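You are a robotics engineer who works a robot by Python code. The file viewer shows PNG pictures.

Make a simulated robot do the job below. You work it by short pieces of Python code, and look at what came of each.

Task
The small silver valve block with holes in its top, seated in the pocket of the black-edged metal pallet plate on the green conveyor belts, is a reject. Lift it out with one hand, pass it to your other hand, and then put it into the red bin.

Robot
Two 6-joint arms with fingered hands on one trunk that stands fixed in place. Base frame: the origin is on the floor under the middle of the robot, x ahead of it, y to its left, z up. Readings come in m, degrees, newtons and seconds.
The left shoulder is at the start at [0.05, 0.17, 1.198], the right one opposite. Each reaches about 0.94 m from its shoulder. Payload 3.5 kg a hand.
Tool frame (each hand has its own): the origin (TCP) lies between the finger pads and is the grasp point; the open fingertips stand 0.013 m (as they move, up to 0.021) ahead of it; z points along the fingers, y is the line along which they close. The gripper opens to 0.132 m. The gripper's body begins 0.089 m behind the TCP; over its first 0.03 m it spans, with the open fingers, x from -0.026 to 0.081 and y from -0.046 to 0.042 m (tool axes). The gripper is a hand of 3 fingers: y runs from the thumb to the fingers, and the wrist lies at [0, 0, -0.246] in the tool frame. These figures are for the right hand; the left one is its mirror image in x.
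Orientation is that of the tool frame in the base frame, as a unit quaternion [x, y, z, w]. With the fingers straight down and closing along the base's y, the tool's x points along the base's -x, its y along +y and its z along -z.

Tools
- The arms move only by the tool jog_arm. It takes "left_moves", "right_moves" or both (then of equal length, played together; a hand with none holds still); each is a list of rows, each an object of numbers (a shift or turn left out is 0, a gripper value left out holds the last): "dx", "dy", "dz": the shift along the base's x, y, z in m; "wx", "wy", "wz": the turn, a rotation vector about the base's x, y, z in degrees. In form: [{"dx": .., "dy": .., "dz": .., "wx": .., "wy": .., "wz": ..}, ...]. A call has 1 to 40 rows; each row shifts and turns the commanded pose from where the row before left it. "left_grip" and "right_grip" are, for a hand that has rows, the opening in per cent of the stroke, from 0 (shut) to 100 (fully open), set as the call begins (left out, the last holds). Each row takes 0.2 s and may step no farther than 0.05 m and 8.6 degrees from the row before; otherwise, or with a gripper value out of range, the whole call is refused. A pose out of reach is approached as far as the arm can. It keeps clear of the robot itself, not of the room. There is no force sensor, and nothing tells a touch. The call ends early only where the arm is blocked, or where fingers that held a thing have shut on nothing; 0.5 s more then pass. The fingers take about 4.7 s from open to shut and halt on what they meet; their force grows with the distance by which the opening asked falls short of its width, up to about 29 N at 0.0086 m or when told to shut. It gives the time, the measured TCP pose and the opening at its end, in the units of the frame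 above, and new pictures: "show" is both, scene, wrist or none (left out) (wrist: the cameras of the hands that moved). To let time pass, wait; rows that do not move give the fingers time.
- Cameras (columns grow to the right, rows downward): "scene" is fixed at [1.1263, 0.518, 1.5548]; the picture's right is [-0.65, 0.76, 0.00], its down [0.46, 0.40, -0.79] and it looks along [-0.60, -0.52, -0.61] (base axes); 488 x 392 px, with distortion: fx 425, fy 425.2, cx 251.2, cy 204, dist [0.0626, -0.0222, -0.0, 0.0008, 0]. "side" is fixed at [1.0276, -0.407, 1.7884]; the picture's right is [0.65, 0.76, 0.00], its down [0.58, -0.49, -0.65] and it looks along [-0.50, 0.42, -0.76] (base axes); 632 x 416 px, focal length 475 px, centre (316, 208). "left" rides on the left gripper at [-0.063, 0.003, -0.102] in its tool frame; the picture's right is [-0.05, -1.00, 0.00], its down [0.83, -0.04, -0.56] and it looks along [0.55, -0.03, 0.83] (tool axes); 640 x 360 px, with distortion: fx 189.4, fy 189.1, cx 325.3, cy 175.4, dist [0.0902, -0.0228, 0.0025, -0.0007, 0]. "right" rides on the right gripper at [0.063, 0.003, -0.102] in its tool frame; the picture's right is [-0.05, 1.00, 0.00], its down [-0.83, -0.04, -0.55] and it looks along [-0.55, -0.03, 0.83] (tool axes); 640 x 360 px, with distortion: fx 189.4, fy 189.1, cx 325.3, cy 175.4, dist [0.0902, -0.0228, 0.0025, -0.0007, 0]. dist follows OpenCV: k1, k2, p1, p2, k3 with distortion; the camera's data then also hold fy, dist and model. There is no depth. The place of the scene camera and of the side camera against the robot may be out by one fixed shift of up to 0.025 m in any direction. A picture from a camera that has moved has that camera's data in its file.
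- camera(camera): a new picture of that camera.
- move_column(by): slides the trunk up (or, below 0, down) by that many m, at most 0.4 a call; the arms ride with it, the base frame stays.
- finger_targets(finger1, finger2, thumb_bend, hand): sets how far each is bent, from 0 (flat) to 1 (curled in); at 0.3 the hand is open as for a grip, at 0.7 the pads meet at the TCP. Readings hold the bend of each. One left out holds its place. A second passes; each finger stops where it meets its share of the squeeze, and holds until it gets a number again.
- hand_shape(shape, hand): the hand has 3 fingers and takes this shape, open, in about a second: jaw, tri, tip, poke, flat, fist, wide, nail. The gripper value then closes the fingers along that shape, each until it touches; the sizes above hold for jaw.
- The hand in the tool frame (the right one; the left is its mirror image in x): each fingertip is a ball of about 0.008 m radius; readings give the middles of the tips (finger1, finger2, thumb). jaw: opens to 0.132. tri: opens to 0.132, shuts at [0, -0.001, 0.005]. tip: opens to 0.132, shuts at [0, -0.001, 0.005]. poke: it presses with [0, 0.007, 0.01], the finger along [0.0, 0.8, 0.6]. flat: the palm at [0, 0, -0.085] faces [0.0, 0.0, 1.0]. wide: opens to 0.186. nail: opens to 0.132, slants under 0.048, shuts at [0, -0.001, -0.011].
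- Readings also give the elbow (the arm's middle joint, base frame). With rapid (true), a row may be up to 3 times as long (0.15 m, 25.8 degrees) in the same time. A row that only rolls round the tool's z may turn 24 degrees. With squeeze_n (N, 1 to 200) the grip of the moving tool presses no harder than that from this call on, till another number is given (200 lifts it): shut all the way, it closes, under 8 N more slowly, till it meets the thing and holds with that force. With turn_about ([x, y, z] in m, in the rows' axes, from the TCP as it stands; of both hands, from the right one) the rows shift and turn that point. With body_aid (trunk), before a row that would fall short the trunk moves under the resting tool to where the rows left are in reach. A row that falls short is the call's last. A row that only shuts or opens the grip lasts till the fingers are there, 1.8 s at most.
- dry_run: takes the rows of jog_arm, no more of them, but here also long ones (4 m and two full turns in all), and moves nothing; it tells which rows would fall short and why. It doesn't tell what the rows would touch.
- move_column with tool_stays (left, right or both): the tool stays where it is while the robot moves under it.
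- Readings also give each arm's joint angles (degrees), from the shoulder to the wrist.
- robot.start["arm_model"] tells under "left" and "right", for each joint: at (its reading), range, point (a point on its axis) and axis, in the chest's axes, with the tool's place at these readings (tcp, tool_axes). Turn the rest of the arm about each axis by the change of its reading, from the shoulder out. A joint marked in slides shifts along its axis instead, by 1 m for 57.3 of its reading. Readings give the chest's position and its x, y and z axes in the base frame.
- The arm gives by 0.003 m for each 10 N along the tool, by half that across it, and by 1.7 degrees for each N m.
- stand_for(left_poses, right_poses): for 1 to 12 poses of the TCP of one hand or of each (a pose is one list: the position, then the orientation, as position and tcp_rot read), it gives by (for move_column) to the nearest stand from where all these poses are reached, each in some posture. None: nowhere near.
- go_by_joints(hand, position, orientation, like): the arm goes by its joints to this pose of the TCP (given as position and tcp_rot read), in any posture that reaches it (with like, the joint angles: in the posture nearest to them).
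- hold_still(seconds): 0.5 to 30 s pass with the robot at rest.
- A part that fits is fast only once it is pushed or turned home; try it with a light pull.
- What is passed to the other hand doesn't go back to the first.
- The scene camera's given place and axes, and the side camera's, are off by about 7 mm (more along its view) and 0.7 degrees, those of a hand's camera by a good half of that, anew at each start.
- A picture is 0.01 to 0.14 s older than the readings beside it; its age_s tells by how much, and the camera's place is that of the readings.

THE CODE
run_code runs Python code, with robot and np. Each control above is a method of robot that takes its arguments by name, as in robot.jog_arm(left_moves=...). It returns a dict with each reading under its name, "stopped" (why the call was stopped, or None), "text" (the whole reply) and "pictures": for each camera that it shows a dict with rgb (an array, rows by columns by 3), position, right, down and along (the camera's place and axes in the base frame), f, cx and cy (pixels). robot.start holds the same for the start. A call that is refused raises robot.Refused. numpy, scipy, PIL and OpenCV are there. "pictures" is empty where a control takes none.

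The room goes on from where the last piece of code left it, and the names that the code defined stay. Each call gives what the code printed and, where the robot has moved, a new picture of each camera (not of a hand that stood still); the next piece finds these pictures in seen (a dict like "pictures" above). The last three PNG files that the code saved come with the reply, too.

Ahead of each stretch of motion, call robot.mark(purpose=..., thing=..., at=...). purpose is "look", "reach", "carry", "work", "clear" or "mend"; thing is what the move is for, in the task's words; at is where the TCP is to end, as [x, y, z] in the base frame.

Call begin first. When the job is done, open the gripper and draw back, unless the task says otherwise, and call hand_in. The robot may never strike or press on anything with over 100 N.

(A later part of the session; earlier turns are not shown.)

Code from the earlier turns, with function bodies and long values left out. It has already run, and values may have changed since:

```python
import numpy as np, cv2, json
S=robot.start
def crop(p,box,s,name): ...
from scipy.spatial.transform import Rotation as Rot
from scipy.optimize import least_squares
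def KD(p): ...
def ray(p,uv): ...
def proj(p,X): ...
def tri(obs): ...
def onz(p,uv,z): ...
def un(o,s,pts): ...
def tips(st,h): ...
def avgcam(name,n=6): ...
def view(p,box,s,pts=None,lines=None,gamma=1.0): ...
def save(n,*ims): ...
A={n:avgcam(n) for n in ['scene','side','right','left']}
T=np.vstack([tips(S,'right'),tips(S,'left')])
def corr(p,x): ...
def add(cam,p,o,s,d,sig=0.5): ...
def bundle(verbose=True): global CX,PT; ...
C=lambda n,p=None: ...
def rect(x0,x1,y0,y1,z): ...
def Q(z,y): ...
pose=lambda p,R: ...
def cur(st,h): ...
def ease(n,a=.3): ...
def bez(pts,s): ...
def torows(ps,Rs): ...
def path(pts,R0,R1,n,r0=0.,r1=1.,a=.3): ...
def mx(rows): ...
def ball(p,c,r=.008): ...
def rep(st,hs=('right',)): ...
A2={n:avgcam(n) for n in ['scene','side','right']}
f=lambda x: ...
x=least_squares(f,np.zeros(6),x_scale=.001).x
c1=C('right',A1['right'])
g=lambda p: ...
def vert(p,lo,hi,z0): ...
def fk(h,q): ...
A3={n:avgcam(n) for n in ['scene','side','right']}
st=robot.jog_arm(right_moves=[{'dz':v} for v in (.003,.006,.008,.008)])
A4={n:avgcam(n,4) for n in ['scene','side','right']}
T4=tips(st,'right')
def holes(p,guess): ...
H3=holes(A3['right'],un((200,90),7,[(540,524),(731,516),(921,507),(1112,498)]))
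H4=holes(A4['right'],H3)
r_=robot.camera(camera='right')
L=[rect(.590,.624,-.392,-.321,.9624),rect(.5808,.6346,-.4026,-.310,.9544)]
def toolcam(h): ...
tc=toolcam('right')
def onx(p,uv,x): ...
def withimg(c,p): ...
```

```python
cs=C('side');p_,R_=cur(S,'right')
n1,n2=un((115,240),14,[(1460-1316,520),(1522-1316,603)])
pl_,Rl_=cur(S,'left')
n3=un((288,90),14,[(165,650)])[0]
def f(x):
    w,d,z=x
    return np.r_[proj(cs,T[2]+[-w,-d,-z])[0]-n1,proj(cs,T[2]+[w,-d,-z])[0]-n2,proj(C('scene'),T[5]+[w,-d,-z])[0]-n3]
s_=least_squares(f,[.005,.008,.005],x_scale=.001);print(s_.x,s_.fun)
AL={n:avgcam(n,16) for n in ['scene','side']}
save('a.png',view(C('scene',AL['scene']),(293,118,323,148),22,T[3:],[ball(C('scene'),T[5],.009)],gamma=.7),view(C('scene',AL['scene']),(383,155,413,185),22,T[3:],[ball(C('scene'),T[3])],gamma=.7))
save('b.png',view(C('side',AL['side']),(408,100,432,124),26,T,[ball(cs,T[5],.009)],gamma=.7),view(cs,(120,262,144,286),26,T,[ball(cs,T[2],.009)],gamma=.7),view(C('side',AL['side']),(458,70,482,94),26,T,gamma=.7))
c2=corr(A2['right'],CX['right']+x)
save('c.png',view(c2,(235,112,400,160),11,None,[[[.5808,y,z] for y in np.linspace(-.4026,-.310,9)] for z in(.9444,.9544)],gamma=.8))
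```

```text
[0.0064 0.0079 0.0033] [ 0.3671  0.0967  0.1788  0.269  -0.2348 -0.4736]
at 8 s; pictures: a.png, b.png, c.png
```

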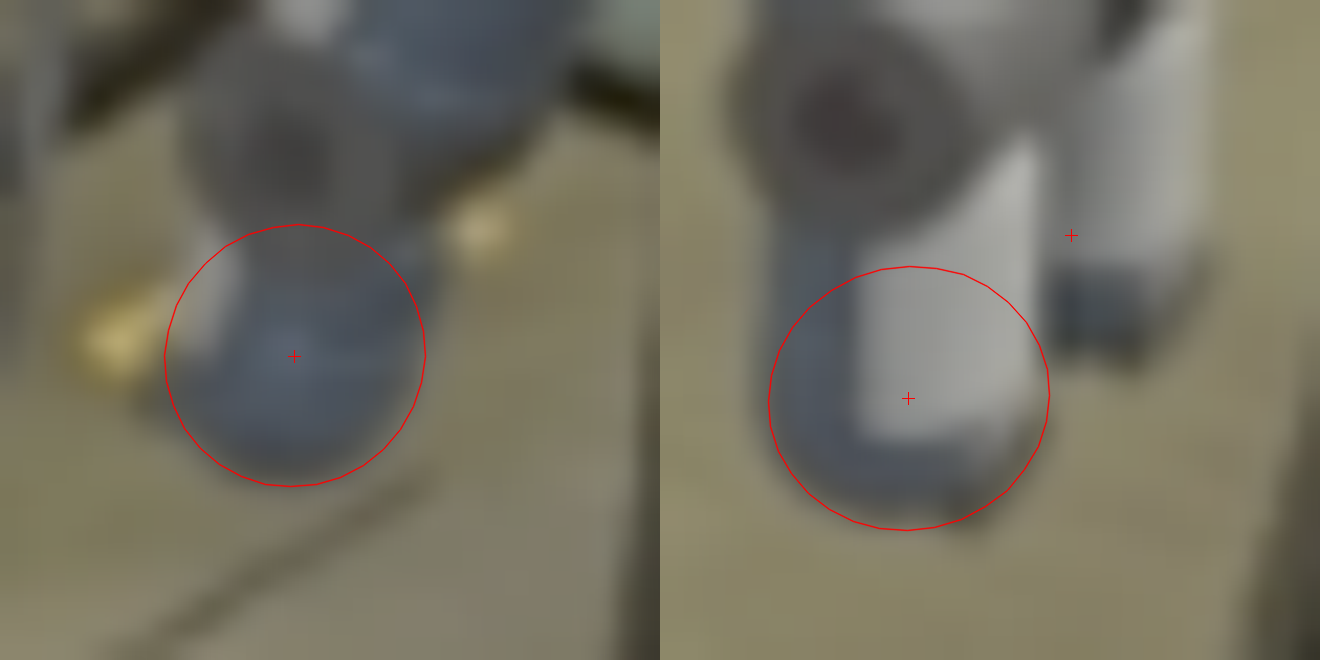

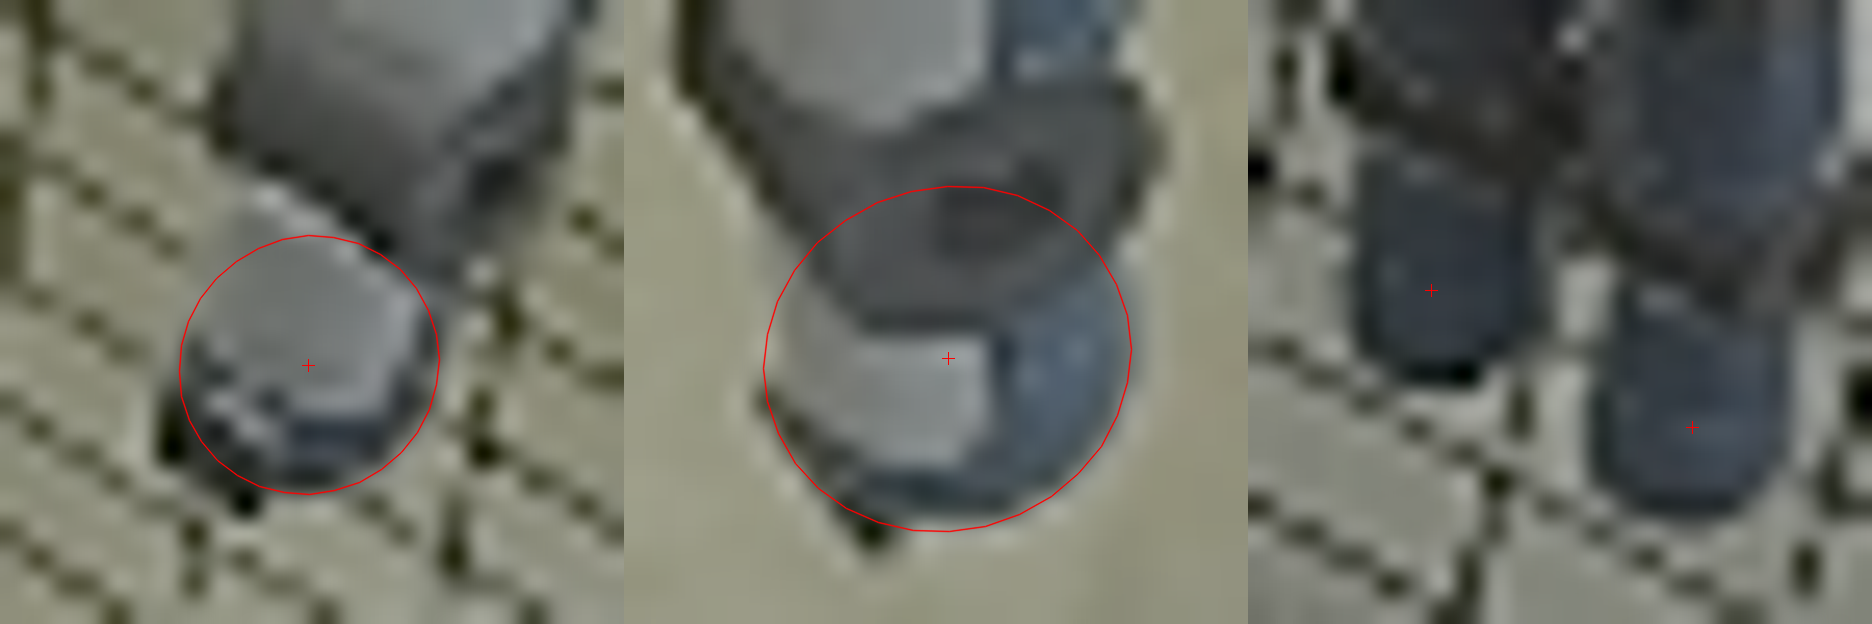

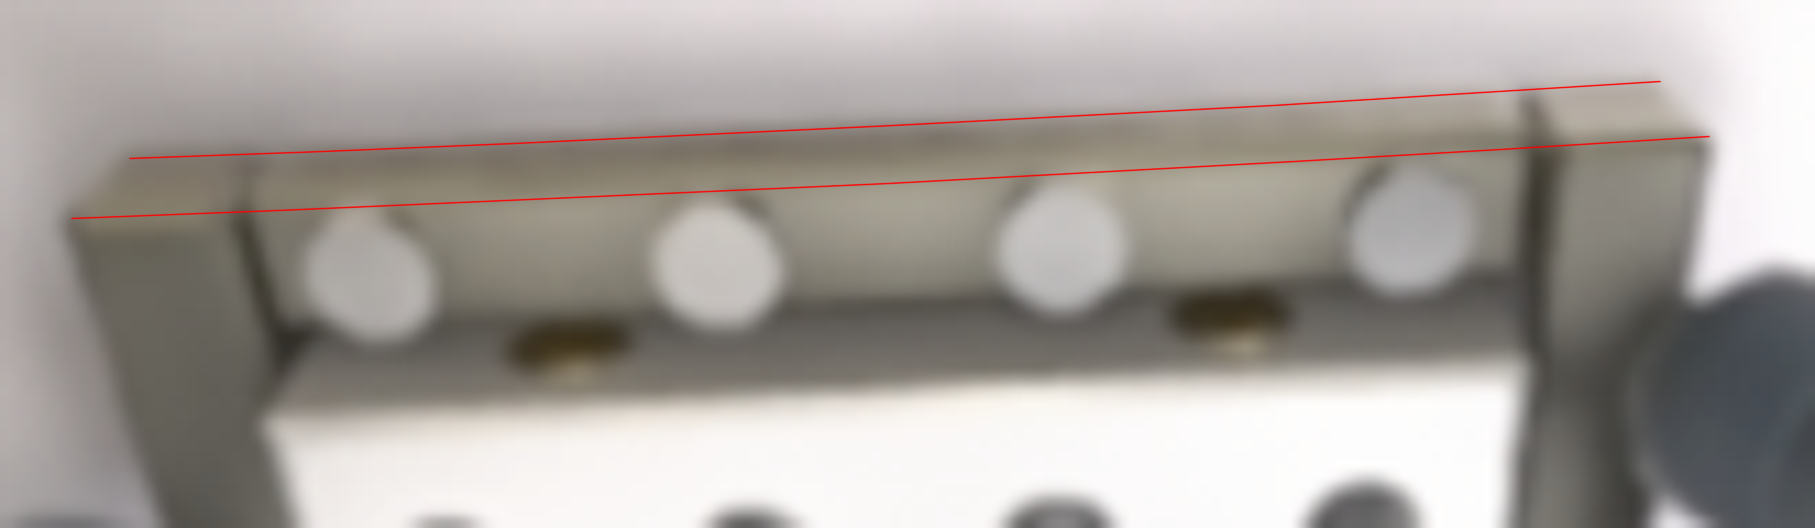

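```python
save('a.png',view(c2,(258,180,388,222),14,gamma=.7))
save('b.png',view(C('side'),(172,344,228,390),24,gamma=.7))
save('c.png',view(C('scene'),(100,152,136,178),34,gamma=.7))
u2=lambda *p:un((235,112),11,p)
sc2=u2((374,283),(719,268),(1063,250),(1413,232));sc1=un((215,90),8,[(547,211),(744,202),(944,192),(1146,182)]);scs=un((150,316),14,[(248,512),(385,413),(523,313),(668,212)])
for i in range(4): print('screw',tri([(c2,sc2[i]),(c1,sc1[i])]),tri([(c2,sc2[i]),(c1,sc1[i]),(C('side'),scs[i])]))
```

```text
screw (array([ 0.5846, -0.3861,  0.9563]), [0.0001, 0.0001]) (array([ 0.5847, -0.3869,  0.9556]), [0.0007, 0.0006, 0.0013])
screw (array([ 0.5847, -0.3665,  0.9561]), [0.0001, 0.0001]) (array([ 0.5844, -0.367 ,  0.9565]), [0.0007, 0.0004, 0.0012])
screw (array([ 0.5847, -0.3466,  0.956 ]), [0.0001, 0.0001]) (array([ 0.5842, -0.3469,  0.9573]), [0.0004, 0.0002, 0.0006])
screw (array([ 0.585 , -0.3265,  0.9556]), [0.0001, 0.0001]) (array([ 0.5844, -0.3265,  0.9574]), [0.0003, 0.0004, 0.0007])
at 8 s; pictures: a.png, b.png, c.png
```

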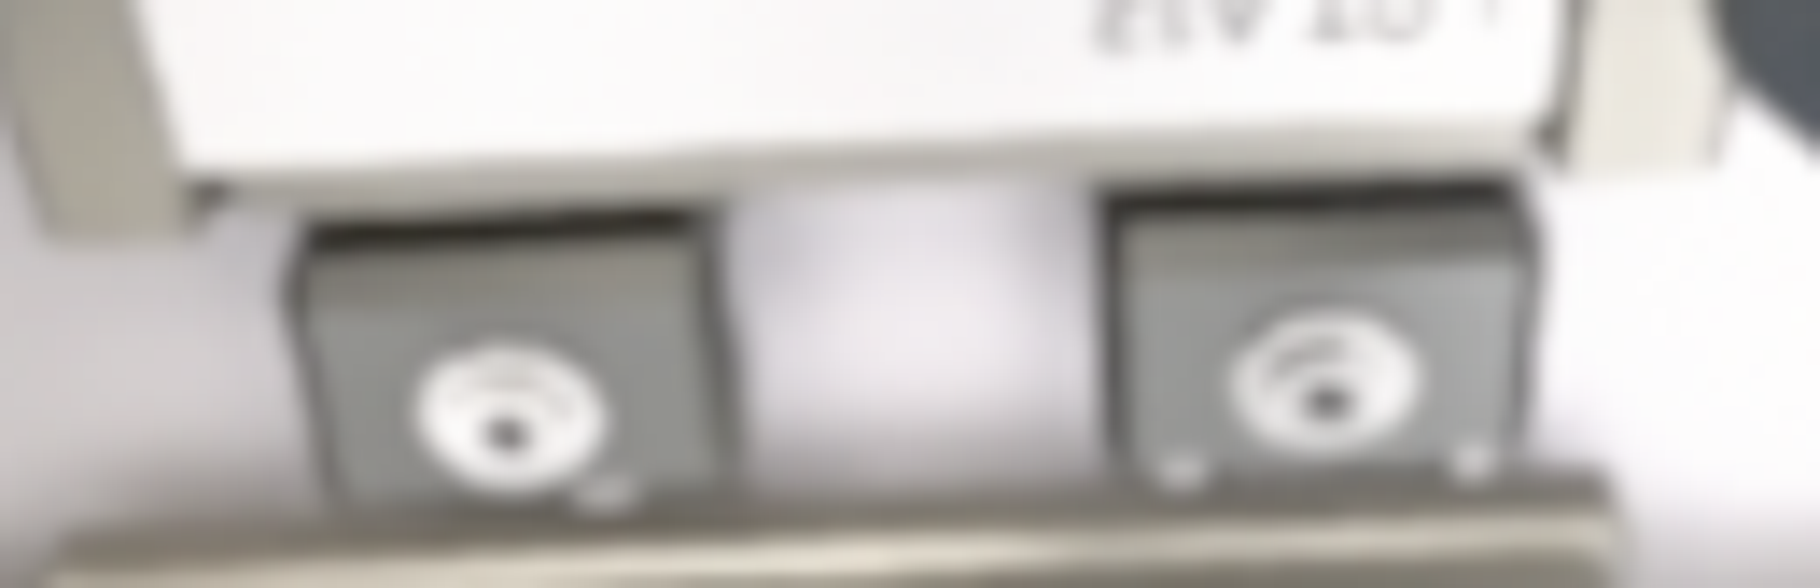

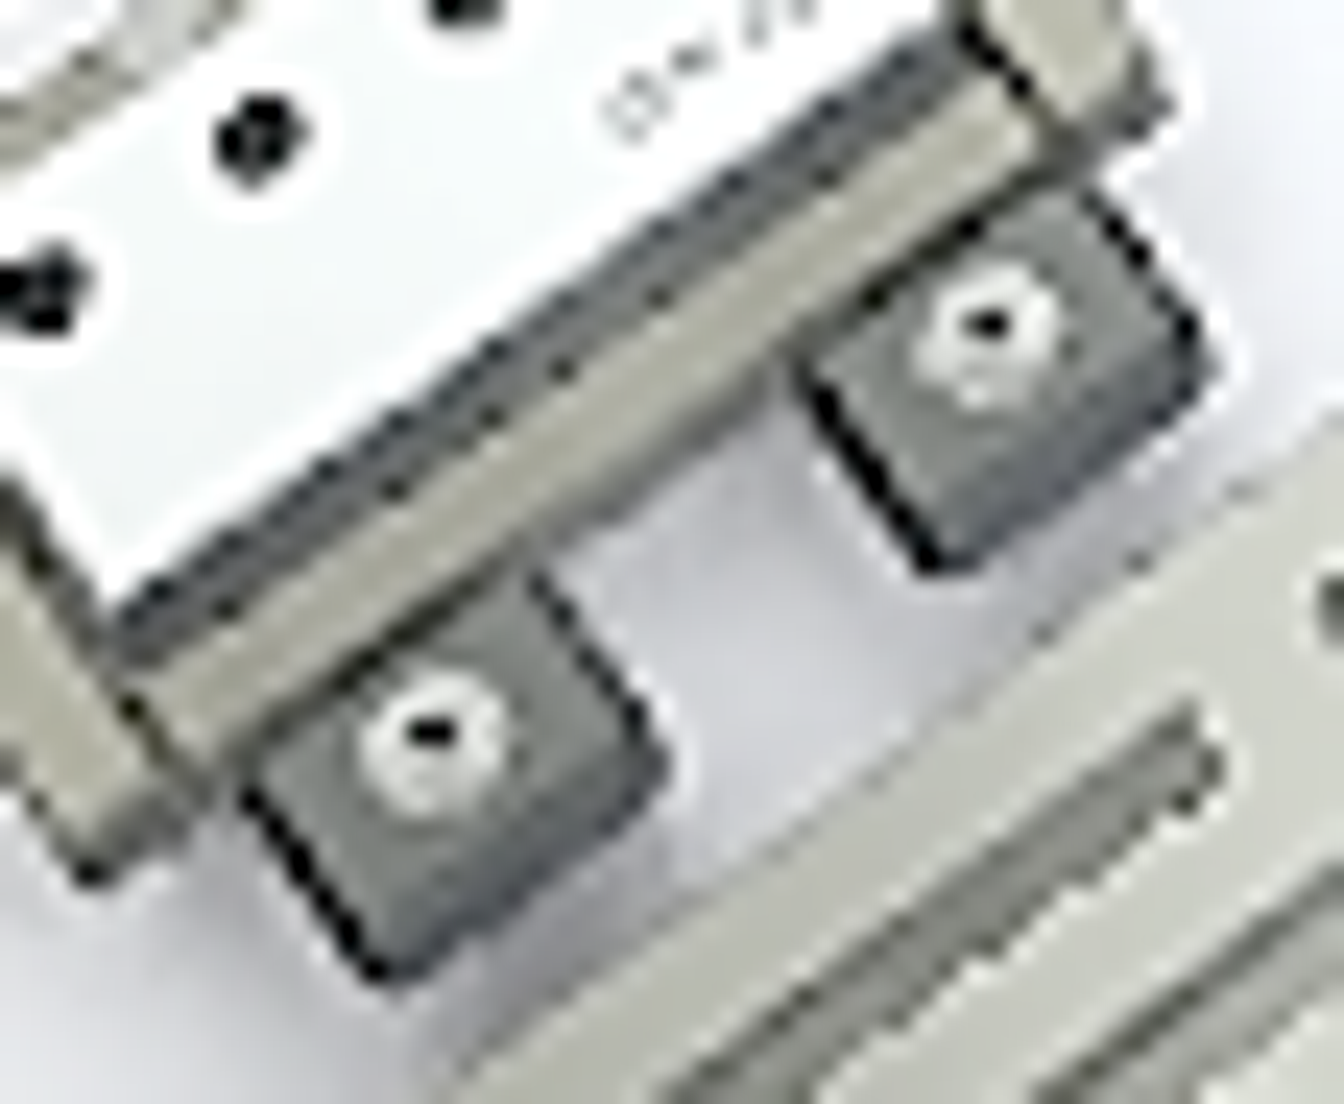

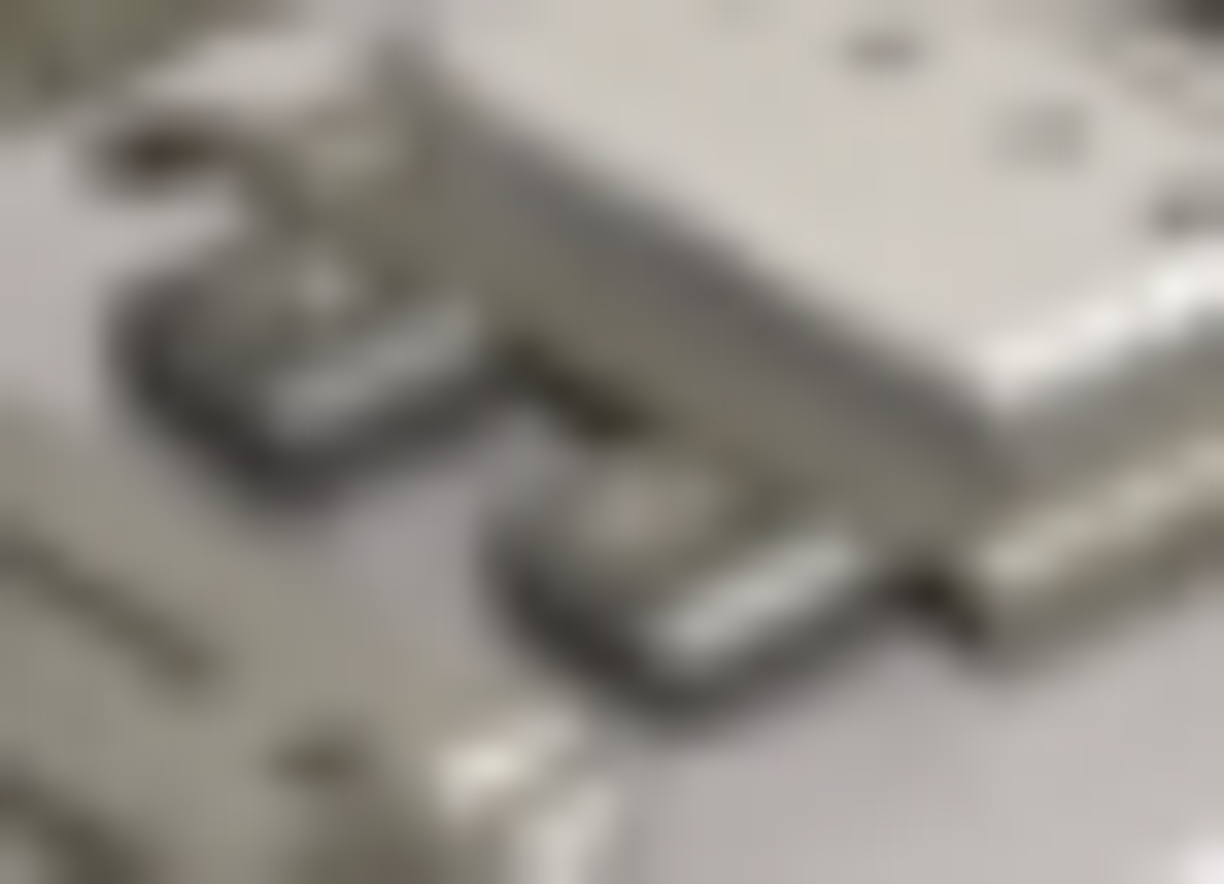

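```python
uh=lambda *p:un((258,180),14,p);us=lambda *p:un((172,344),24,p);uc=lambda *p:un((100,152),34,p)
cs=C('side');cc_=C('scene')
# lines along y: each view gives a plane; solve x,z
def yline(obs):
    M=[];b_=[]
    for p,uv in obs:
        o,v=ray(p,uv);n=np.array([v[2],-v[0]]);n/=np.linalg.norm(n);M.append(n);b_.append(n@o[[0,2]])
    return np.linalg.lstsq(np.array(M),np.array(b_),rcond=None)[0]
print('far rail outer top',yline([(c2,uh((900,184))[0]),(cs,us((665,430))[0])]))
print('block far top',yline([(c2,uh((900,143))[0]),(cs,us((560,295))[0])]))
print('end rail far top',yline([(c2,uh((1640,178))[0]),(cs,us((1100,85))[0])]),yline([(c2,uh((120,246))[0]),(cs,us((110,812))[0])]))
print('clamp near top',yline([(c2,uh((500,290))[0]),(cs,us((385,665))[0])]),yline([(c2,uh((1320,260))[0]),(cs,us((935,265))[0])]))
print('clamp near base',onz(c2,uh((500,215))[0],.9444),onz(c2,uh((1320,185))[0],.9444),'far base',onz(cs,us((540,885))[0],.9444))
print('clamp corners',tri([(c2,uh((1540,252))[0]),(cs,us((1085,160))[0]),(cc_,uc((865,545))[0])]),tri([(c2,uh((728,280))[0]),(cs,us((535,550))[0]),(cc_,uc((480,320))[0])]))
print('far corner',tri([(cs,us((1200,315))[0]),(cc_,uc((665,655))[0])]),tri([(cs,us((650,715))[0]),(cc_,uc((275,425))[0])]))
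print('inner edges',onz(c2,uh((735,380))[0],.9544),onz(c2,uh((1100,350))[0],.9544))
L=[rect(.6365,.656,-.389,-.368,z) for z in(.9444,.9544)]+[rect(.6365,.656,-.342,-.321,z) for z in(.9444,.9544)]+[rect(.6265,.6346,-.394,-.319,.9524)]
save('a.png',view(c2,(258,180,388,222),14,None,L,gamma=.7))
save('b.png',view(cs,(172,344,228,390),24,None,L,gamma=.7))
save('c.png',view(cc_,(100,152,136,178),34,None,L,gamma=.7))
```

```text
far rail outer top [0.6346 0.9524]
block far top [0.6249 0.9611]
end rail far top [0.6341 0.9553] [0.6343 0.9549]
clamp near top [0.6382 0.9558] [0.6385 0.9561]
clamp near base [ 0.642  -0.3803  0.9444] [ 0.6426 -0.3303  0.9444] far base [ 0.6543 -0.3778  0.9444]
clamp corners (array([ 0.6385, -0.3191,  0.9558]), [0.0005, 0.0003, 0.0004]) (array([ 0.638 , -0.3655,  0.9561]), [0.0002, 0.0002, 0.0])
far corner (array([ 0.6549, -0.3191,  0.955 ]), [0.0008, 0.0008]) (array([ 0.6547, -0.366 ,  0.9553]), [0.001, 0.001])
inner edges [ 0.6471 -0.3658  0.9544] [ 0.6461 -0.3443  0.9544]
at 8 s; pictures: a.png, b.png, c.png
```

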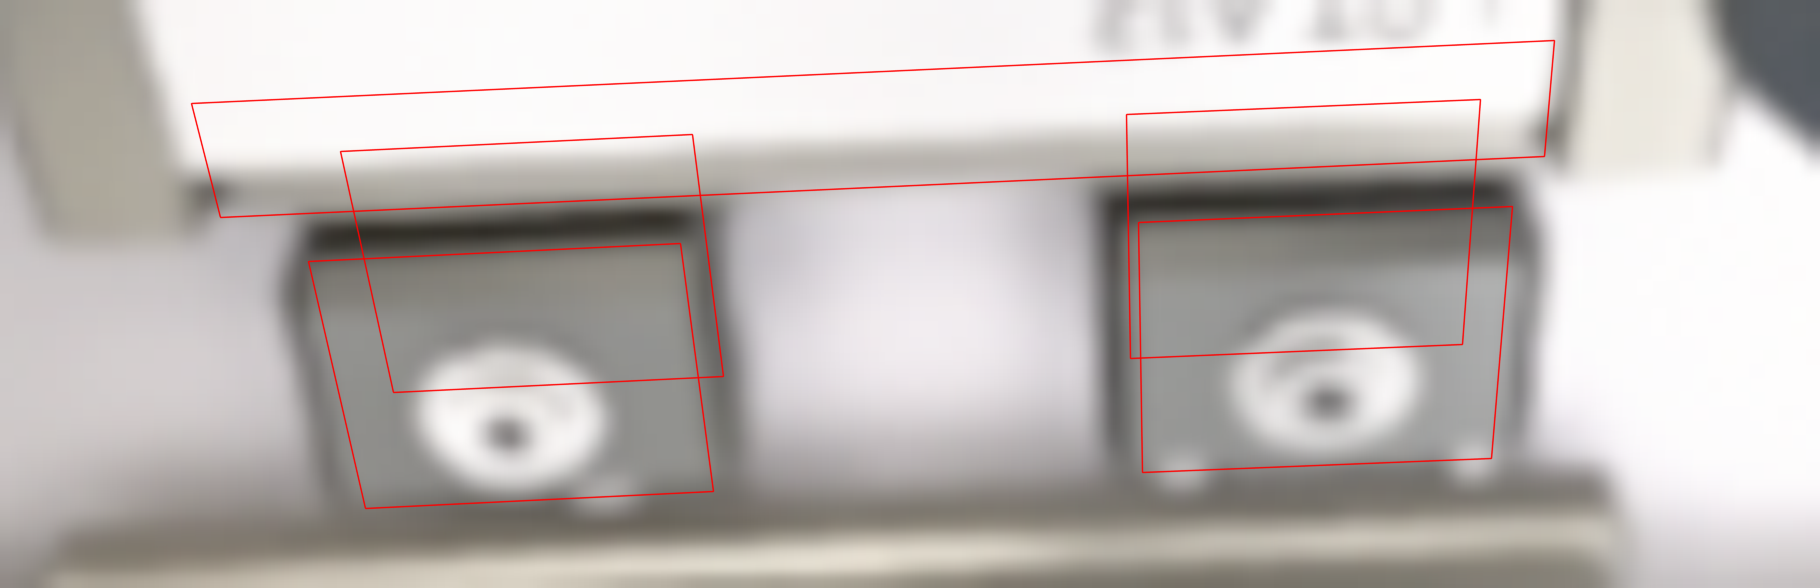

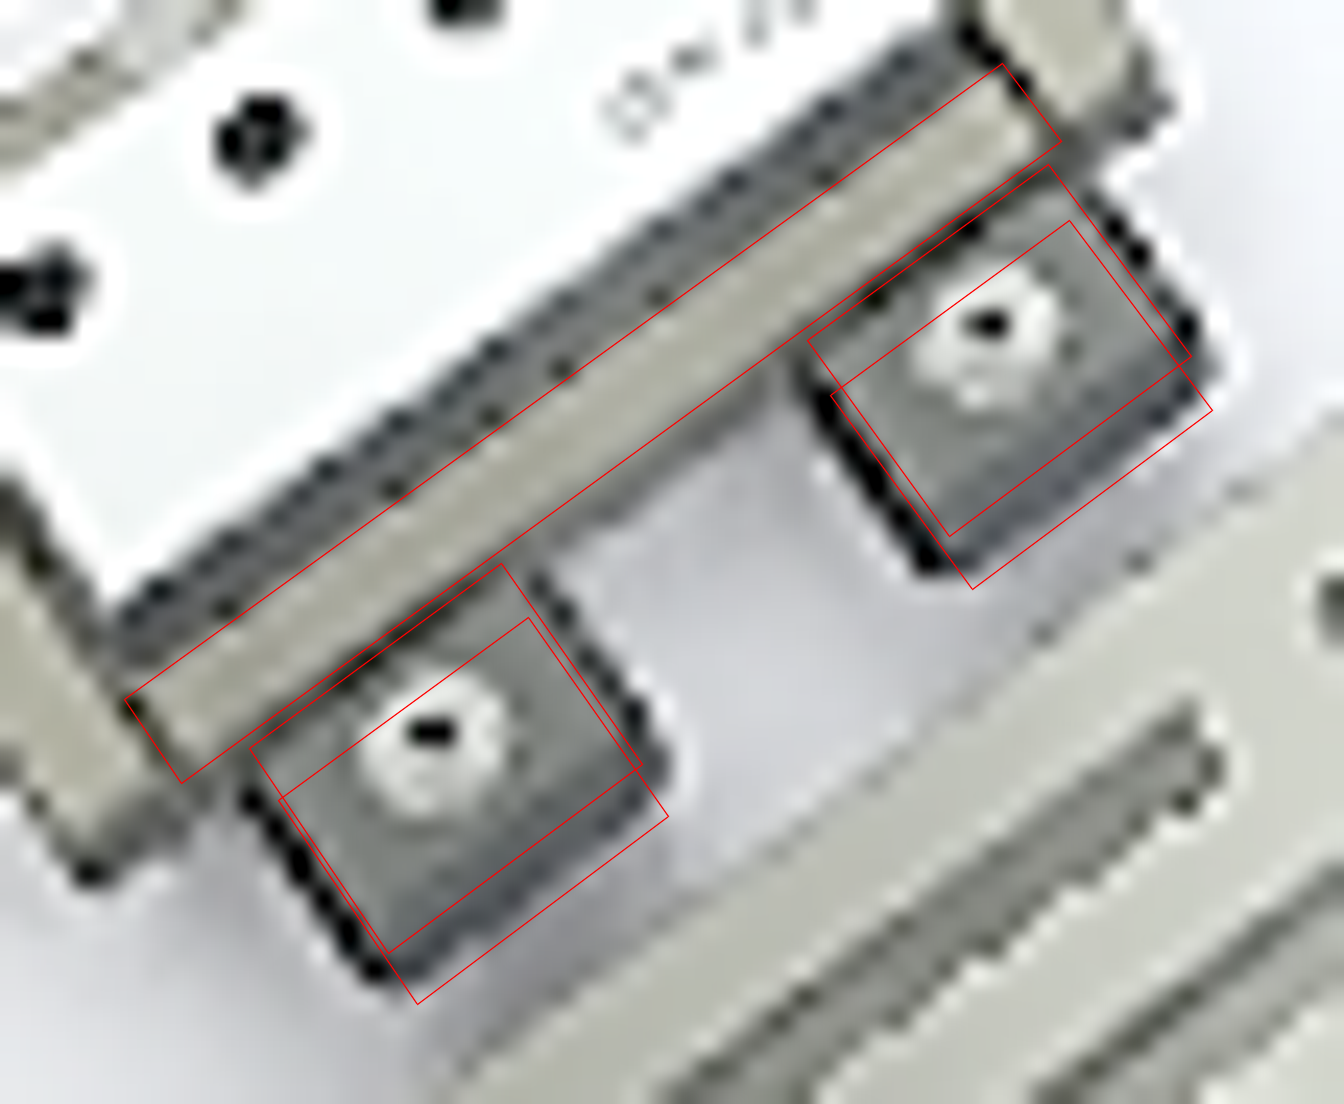

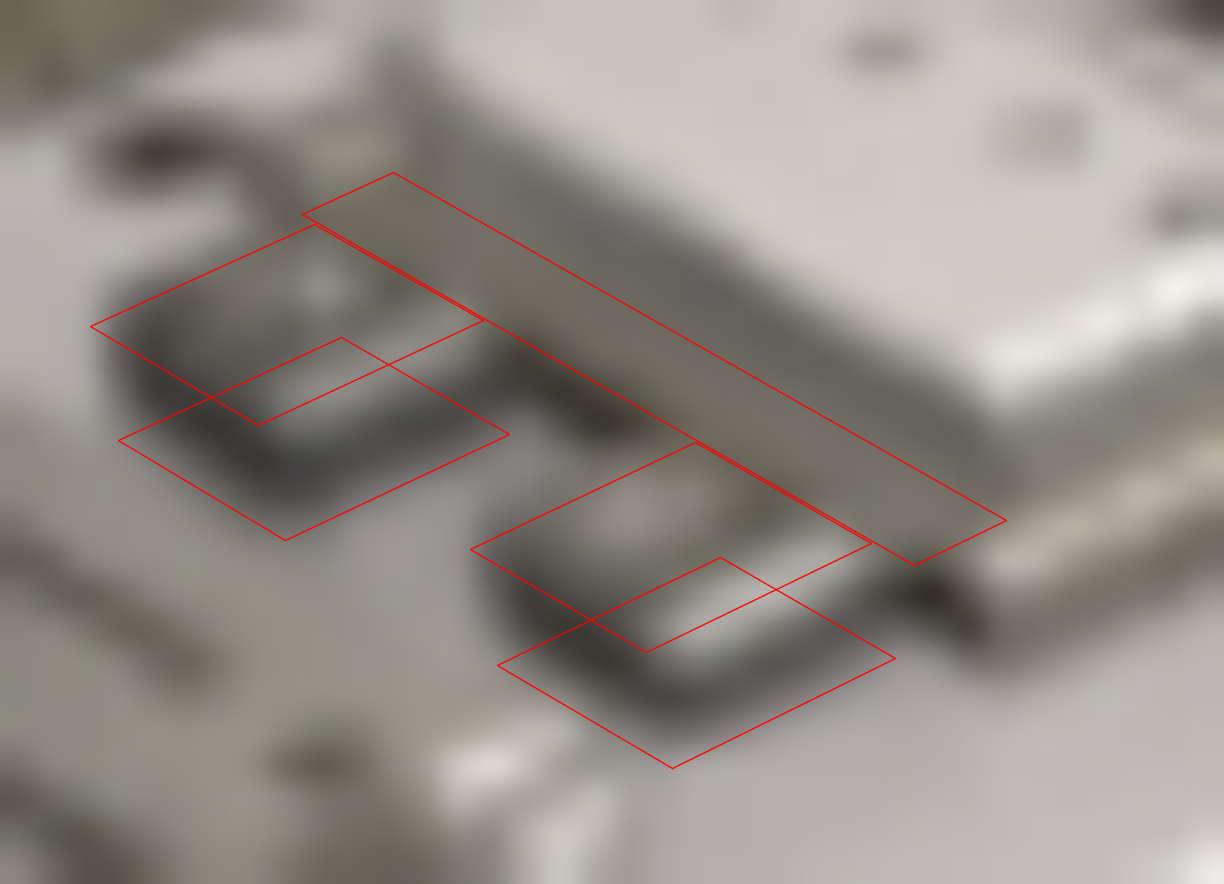

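```python
p0,R0=cur(st,'right');D2=Q([0,0,-1],[1,0,0]);D2t=Rot.from_rotvec([0,-1,0],degrees=True)*D2
print(D2t.apply([[0,.026,.005],[0,-.026,.0035]]))
robot.mark(purpose='mend',thing='small silver valve block',at=[.6055,-.356,.965])
rows=path([p0,[.6055,-.356,.990],[.6055,-.356,.980]],R0,D2t,15,a=.25);print(mx(rows))
st=robot.jog_arm(right_moves=rows,right_grip=30);rep(st)
S5=st;A5={n:avgcam(n,5) for n in ['scene','side','right']};T5=tips(st,'right')
L=[rect(.590,.625,-.3925,-.3205,.962),rect(.5808,.6346,-.4026,-.310,.955)]
cr=C('right',A5['right']);print(A5['right']['position'],fk('right',st['right_joint angles'])[0])
save('a.png',view(cr,(200,40,440,240),6,T5,L,gamma=.8))
save('b.png',view(C('scene',A5['scene']),(85,110,175,190),11,T5,gamma=.8),view(C('side',A5['side']),(140,300,240,392),9,T5,gamma=.8))
```

```text
[[ 0.0261  0.     -0.0045]
 [-0.0259  0.     -0.004 ]]
(np.float64(0.001462030248450921), np.float64(7.807800773506584))
t 11.6 stopped None
right [0.6051, -0.3574, 0.9793] [0.707, 0.707, 0.006, 0.007] 0.0395 [[0.0123, 0.027, 0.0046], [-0.0113, 0.0276, 0.004], [0.0002, -0.0291, 0.0035]] [18.7, 92.9, 0.0, 9.3, 0.3, -92.0, -18.6] 
 [[ 0.6322 -0.3451  0.9752]
 [ 0.6328 -0.3687  0.9758]
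 [ 0.5761 -0.3572  0.9753]]
[ 0.6072 -0.2924  1.0805] [ 0.6056 -0.3564  0.9807]
at 12 s; pictures: scene, right, side, a.png, b.png
```

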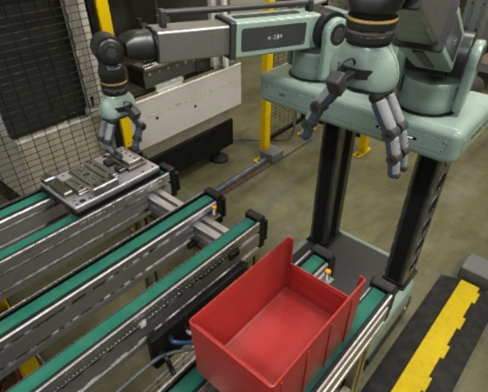

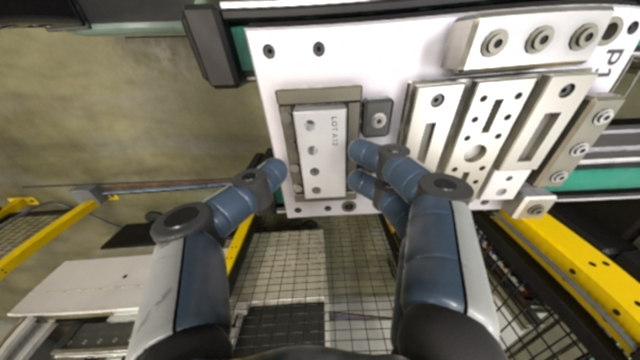

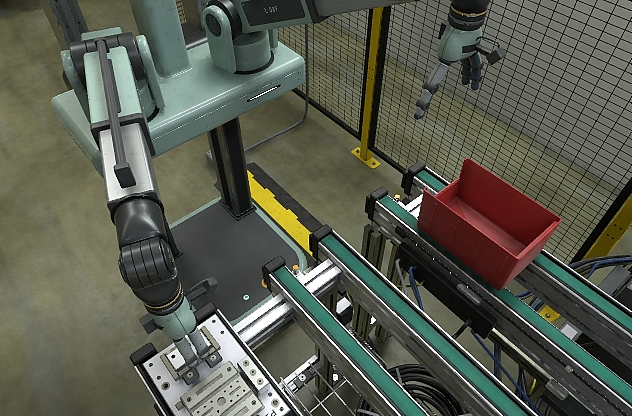

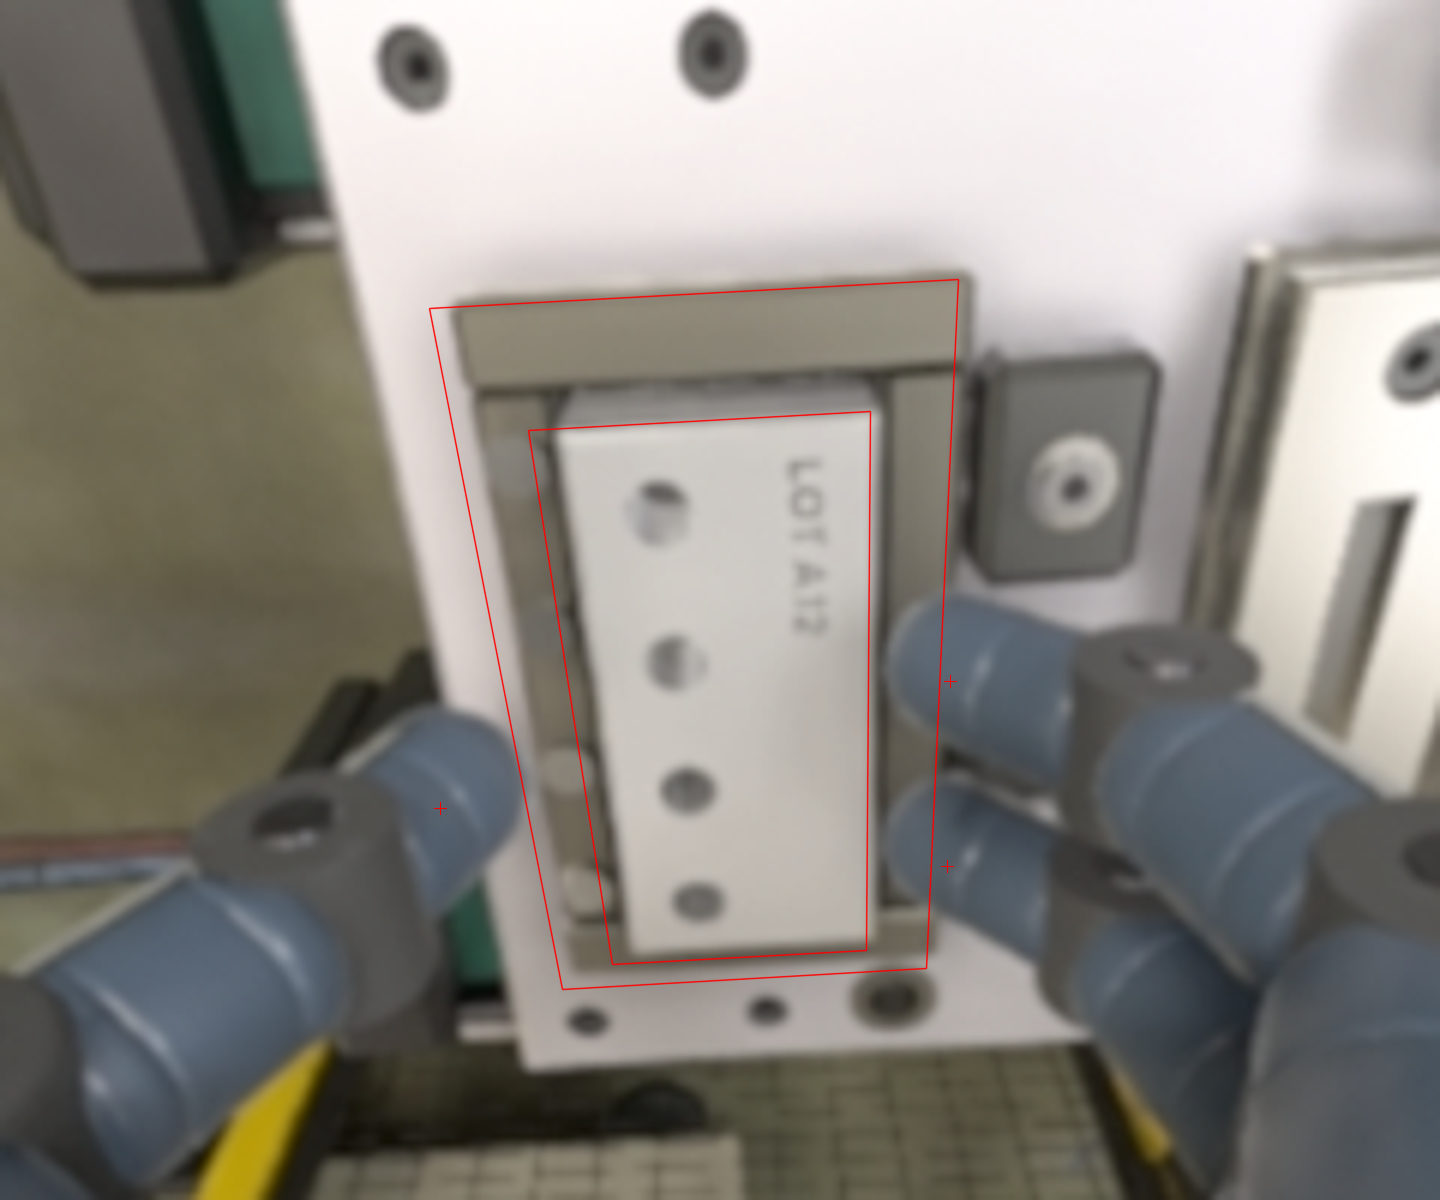

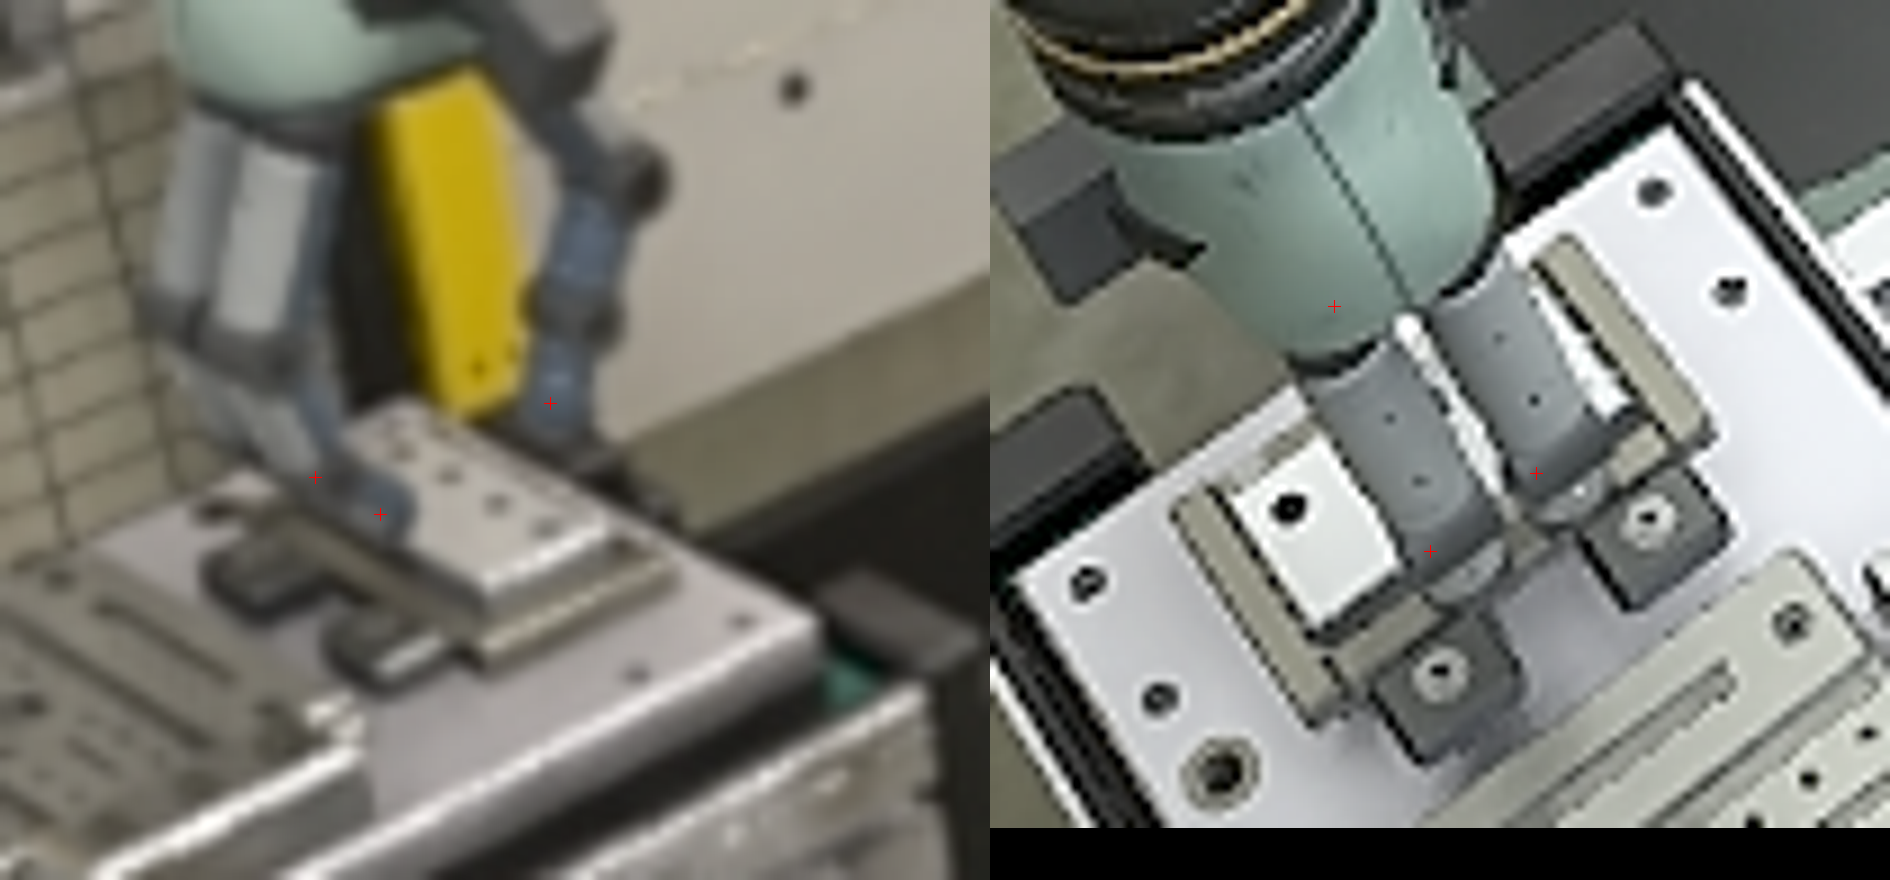

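```python
def camat(tcam,p,R,img=None):
    q=dict(tcam);q['position']=p+R.apply(tcam['position'])
    for k in('right','down','along'): q[k]=R.apply(tcam[k])
    if img is not None:q['rgb']=img['rgb']
    return q
def fitpose(st,ob,h='right'):
    p0,R0=cur(st,h)
    f=lambda x:np.r_[np.concatenate([proj(camat(tc,p0+x[:3],Rot.from_rotvec(x[3:])*R0),PT[k])[0]-uv for k,uv in ob])/.4,x[3:]/np.radians(.3),x[:3]/.003]
    s=least_squares(f,np.zeros(6),x_scale=.001,loss='soft_l1');print('fit',s.x[:3],np.degrees(s.x[3:]),np.abs(s.fun).max());return p0+s.x[:3],Rot.from_rotvec(s.x[3:])*R0
ob5=list(zip('p1 p2 p3 p4 p5 s2 f2'.split(),un((200,40),6,[(414,68),(713,54),(588,1022),(767,1010),(892,1000),(1074,483),(1419,363)])))
p5,R5=fitpose(S5,ob5);c5=camat(tc,p5,R5,A5['right']);T5=p5+R5.apply(S5['right_fingertips']);print(p5,T5)
print(np.array([onz(c5,uv,.9622) for uv in un((200,40),6,[(553,429),(882,410),(877,938),(631,953),(659,513),(676,662),(688,790),(698,902)])]))
save('a.png',view(c5,(250,75,410,215),9,T5,[rect(.5808,.6346,-.4026,-.310,.955)]+[ball(c5,c,r) for c,r in zip(T5,(.008,.008,.009))],gamma=.8))
```

```text
fit [-0.001   0.0018  0.0013] [ 0.0444 -0.0471 -0.0766] 1.9976693006329072
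[ 0.6041 -0.3556  0.9806] [[ 0.6312 -0.3433  0.9766]
 [ 0.6318 -0.3669  0.9772]
 [ 0.5751 -0.3554  0.9766]]
[[ 0.5901 -0.3211  0.9622]
 [ 0.6245 -0.3212  0.9622]
 [ 0.6247 -0.3927  0.9622]
 [ 0.5902 -0.3928  0.9622]
 [ 0.6002 -0.3306  0.9622]
 [ 0.6004 -0.3485  0.9622]
 [ 0.6004 -0.3665  0.9622]
 [ 0.6003 -0.3846  0.9622]]
at 12 s; pictures: a.png
```

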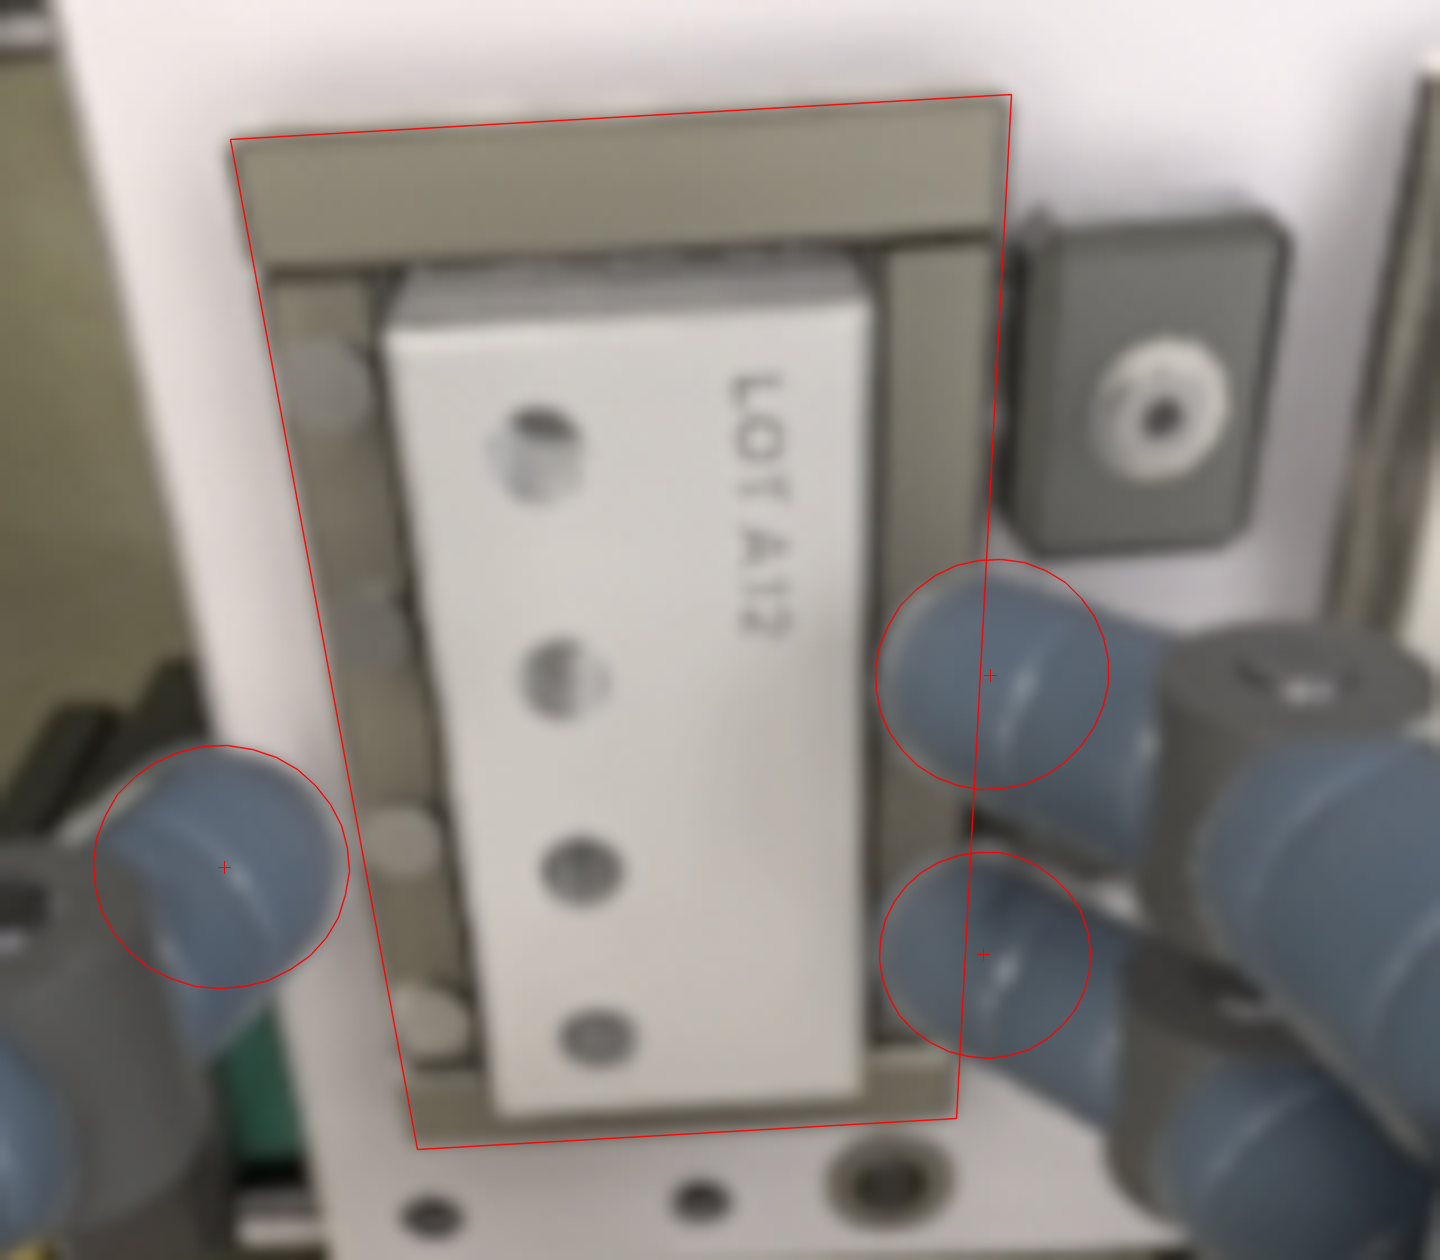

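```python
G=np.array([.6056,-.3566,.9650])
robot.mark(purpose='mend',thing='small silver valve block',at=G.tolist())
st=robot.jog_arm(right_moves=path([p5,[G[0],G[1],.975],G],R5,R5,4,a=.4));rep(st)
S6=st;A6={n:avgcam(n,5) for n in ['scene','right']}
def track(pa,pb,uva,guess,r=9,sr=8):
    s=4;ga=cv2.resize(g(pa),None,fx=s,fy=s,interpolation=cv2.INTER_CUBIC);gb=cv2.resize(g(pb),None,fx=s,fy=s,interpolation=cv2.INTER_CUBIC)
    c=lambda uv:tuple(float((v+.5)*s-.5) for v in uv)
    t=cv2.getRectSubPix(ga,(2*r*s+1,)*2,c(uva));w=cv2.getRectSubPix(gb,(2*(r+sr)*s+1,)*2,c(guess))
    m=cv2.matchTemplate(w,t,cv2.TM_CCOEFF_NORMED);_,q,_,l=cv2.minMaxLoc(m);return np.array(guess)+np.array(l)/s-sr,q
def locate(st,img):
    c0=camat(tc,*cur(st,'right'));ob=[]
    for k,uv in ob5:
        u,q=track(A5['right'],img,uv,proj(c0,PT[k])[0],r=9 if k in('p1','p2','s2') else 5)
        if q>.85: ob.append((k,u))
    print([k for k,_ in ob]);return fitpose(st,ob)
p6,R6=locate(S6,A6['right']);c6=camat(tc,p6,R6,A6['right']);T6=p6+R6.apply(S6['right_fingertips']);print(p6,T6,fk('right',st['right_joint angles'])[0])
save('a.png',view(c6,(240,75,410,215),9,T6,[rect(.5808,.6346,-.4026,-.310,.955)],gamma=.8))
save('b.png',view(C('scene',A6['scene']),(95,125,165,185),16,T6,gamma=.8))
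```

```text
t 12.8 stopped None
right [0.6052, -0.3556, 0.9648] [0.707, 0.707, 0.007, 0.007] 0.0401 [[0.0123, 0.027, 0.0046], [-0.0112, 0.0274, 0.005], [0.0002, -0.0291, 0.0035]] [18.6, 91.5, 0.0, 9.3, 0.4, -90.4, -18.6] 
 [[ 0.6323 -0.3433  0.9607]
 [ 0.6327 -0.3668  0.9603]
 [ 0.5762 -0.3554  0.9607]]
['p1', 'p2', 'p3', 'p4', 'p5', 's2', 'f2']
fit [ 0.0003 -0.0001  0.0016] [-0.0533 -0.0289 -0.1071] 2.336998623585913
[ 0.6055 -0.3557  0.9664] [[ 0.6326 -0.3435  0.9623]
 [ 0.6329 -0.367   0.962 ]
 [ 0.5764 -0.3555  0.9623]] [ 0.6074 -0.3555  0.9665]
at 13 s; pictures: scene, right, side, a.png, b.png
```

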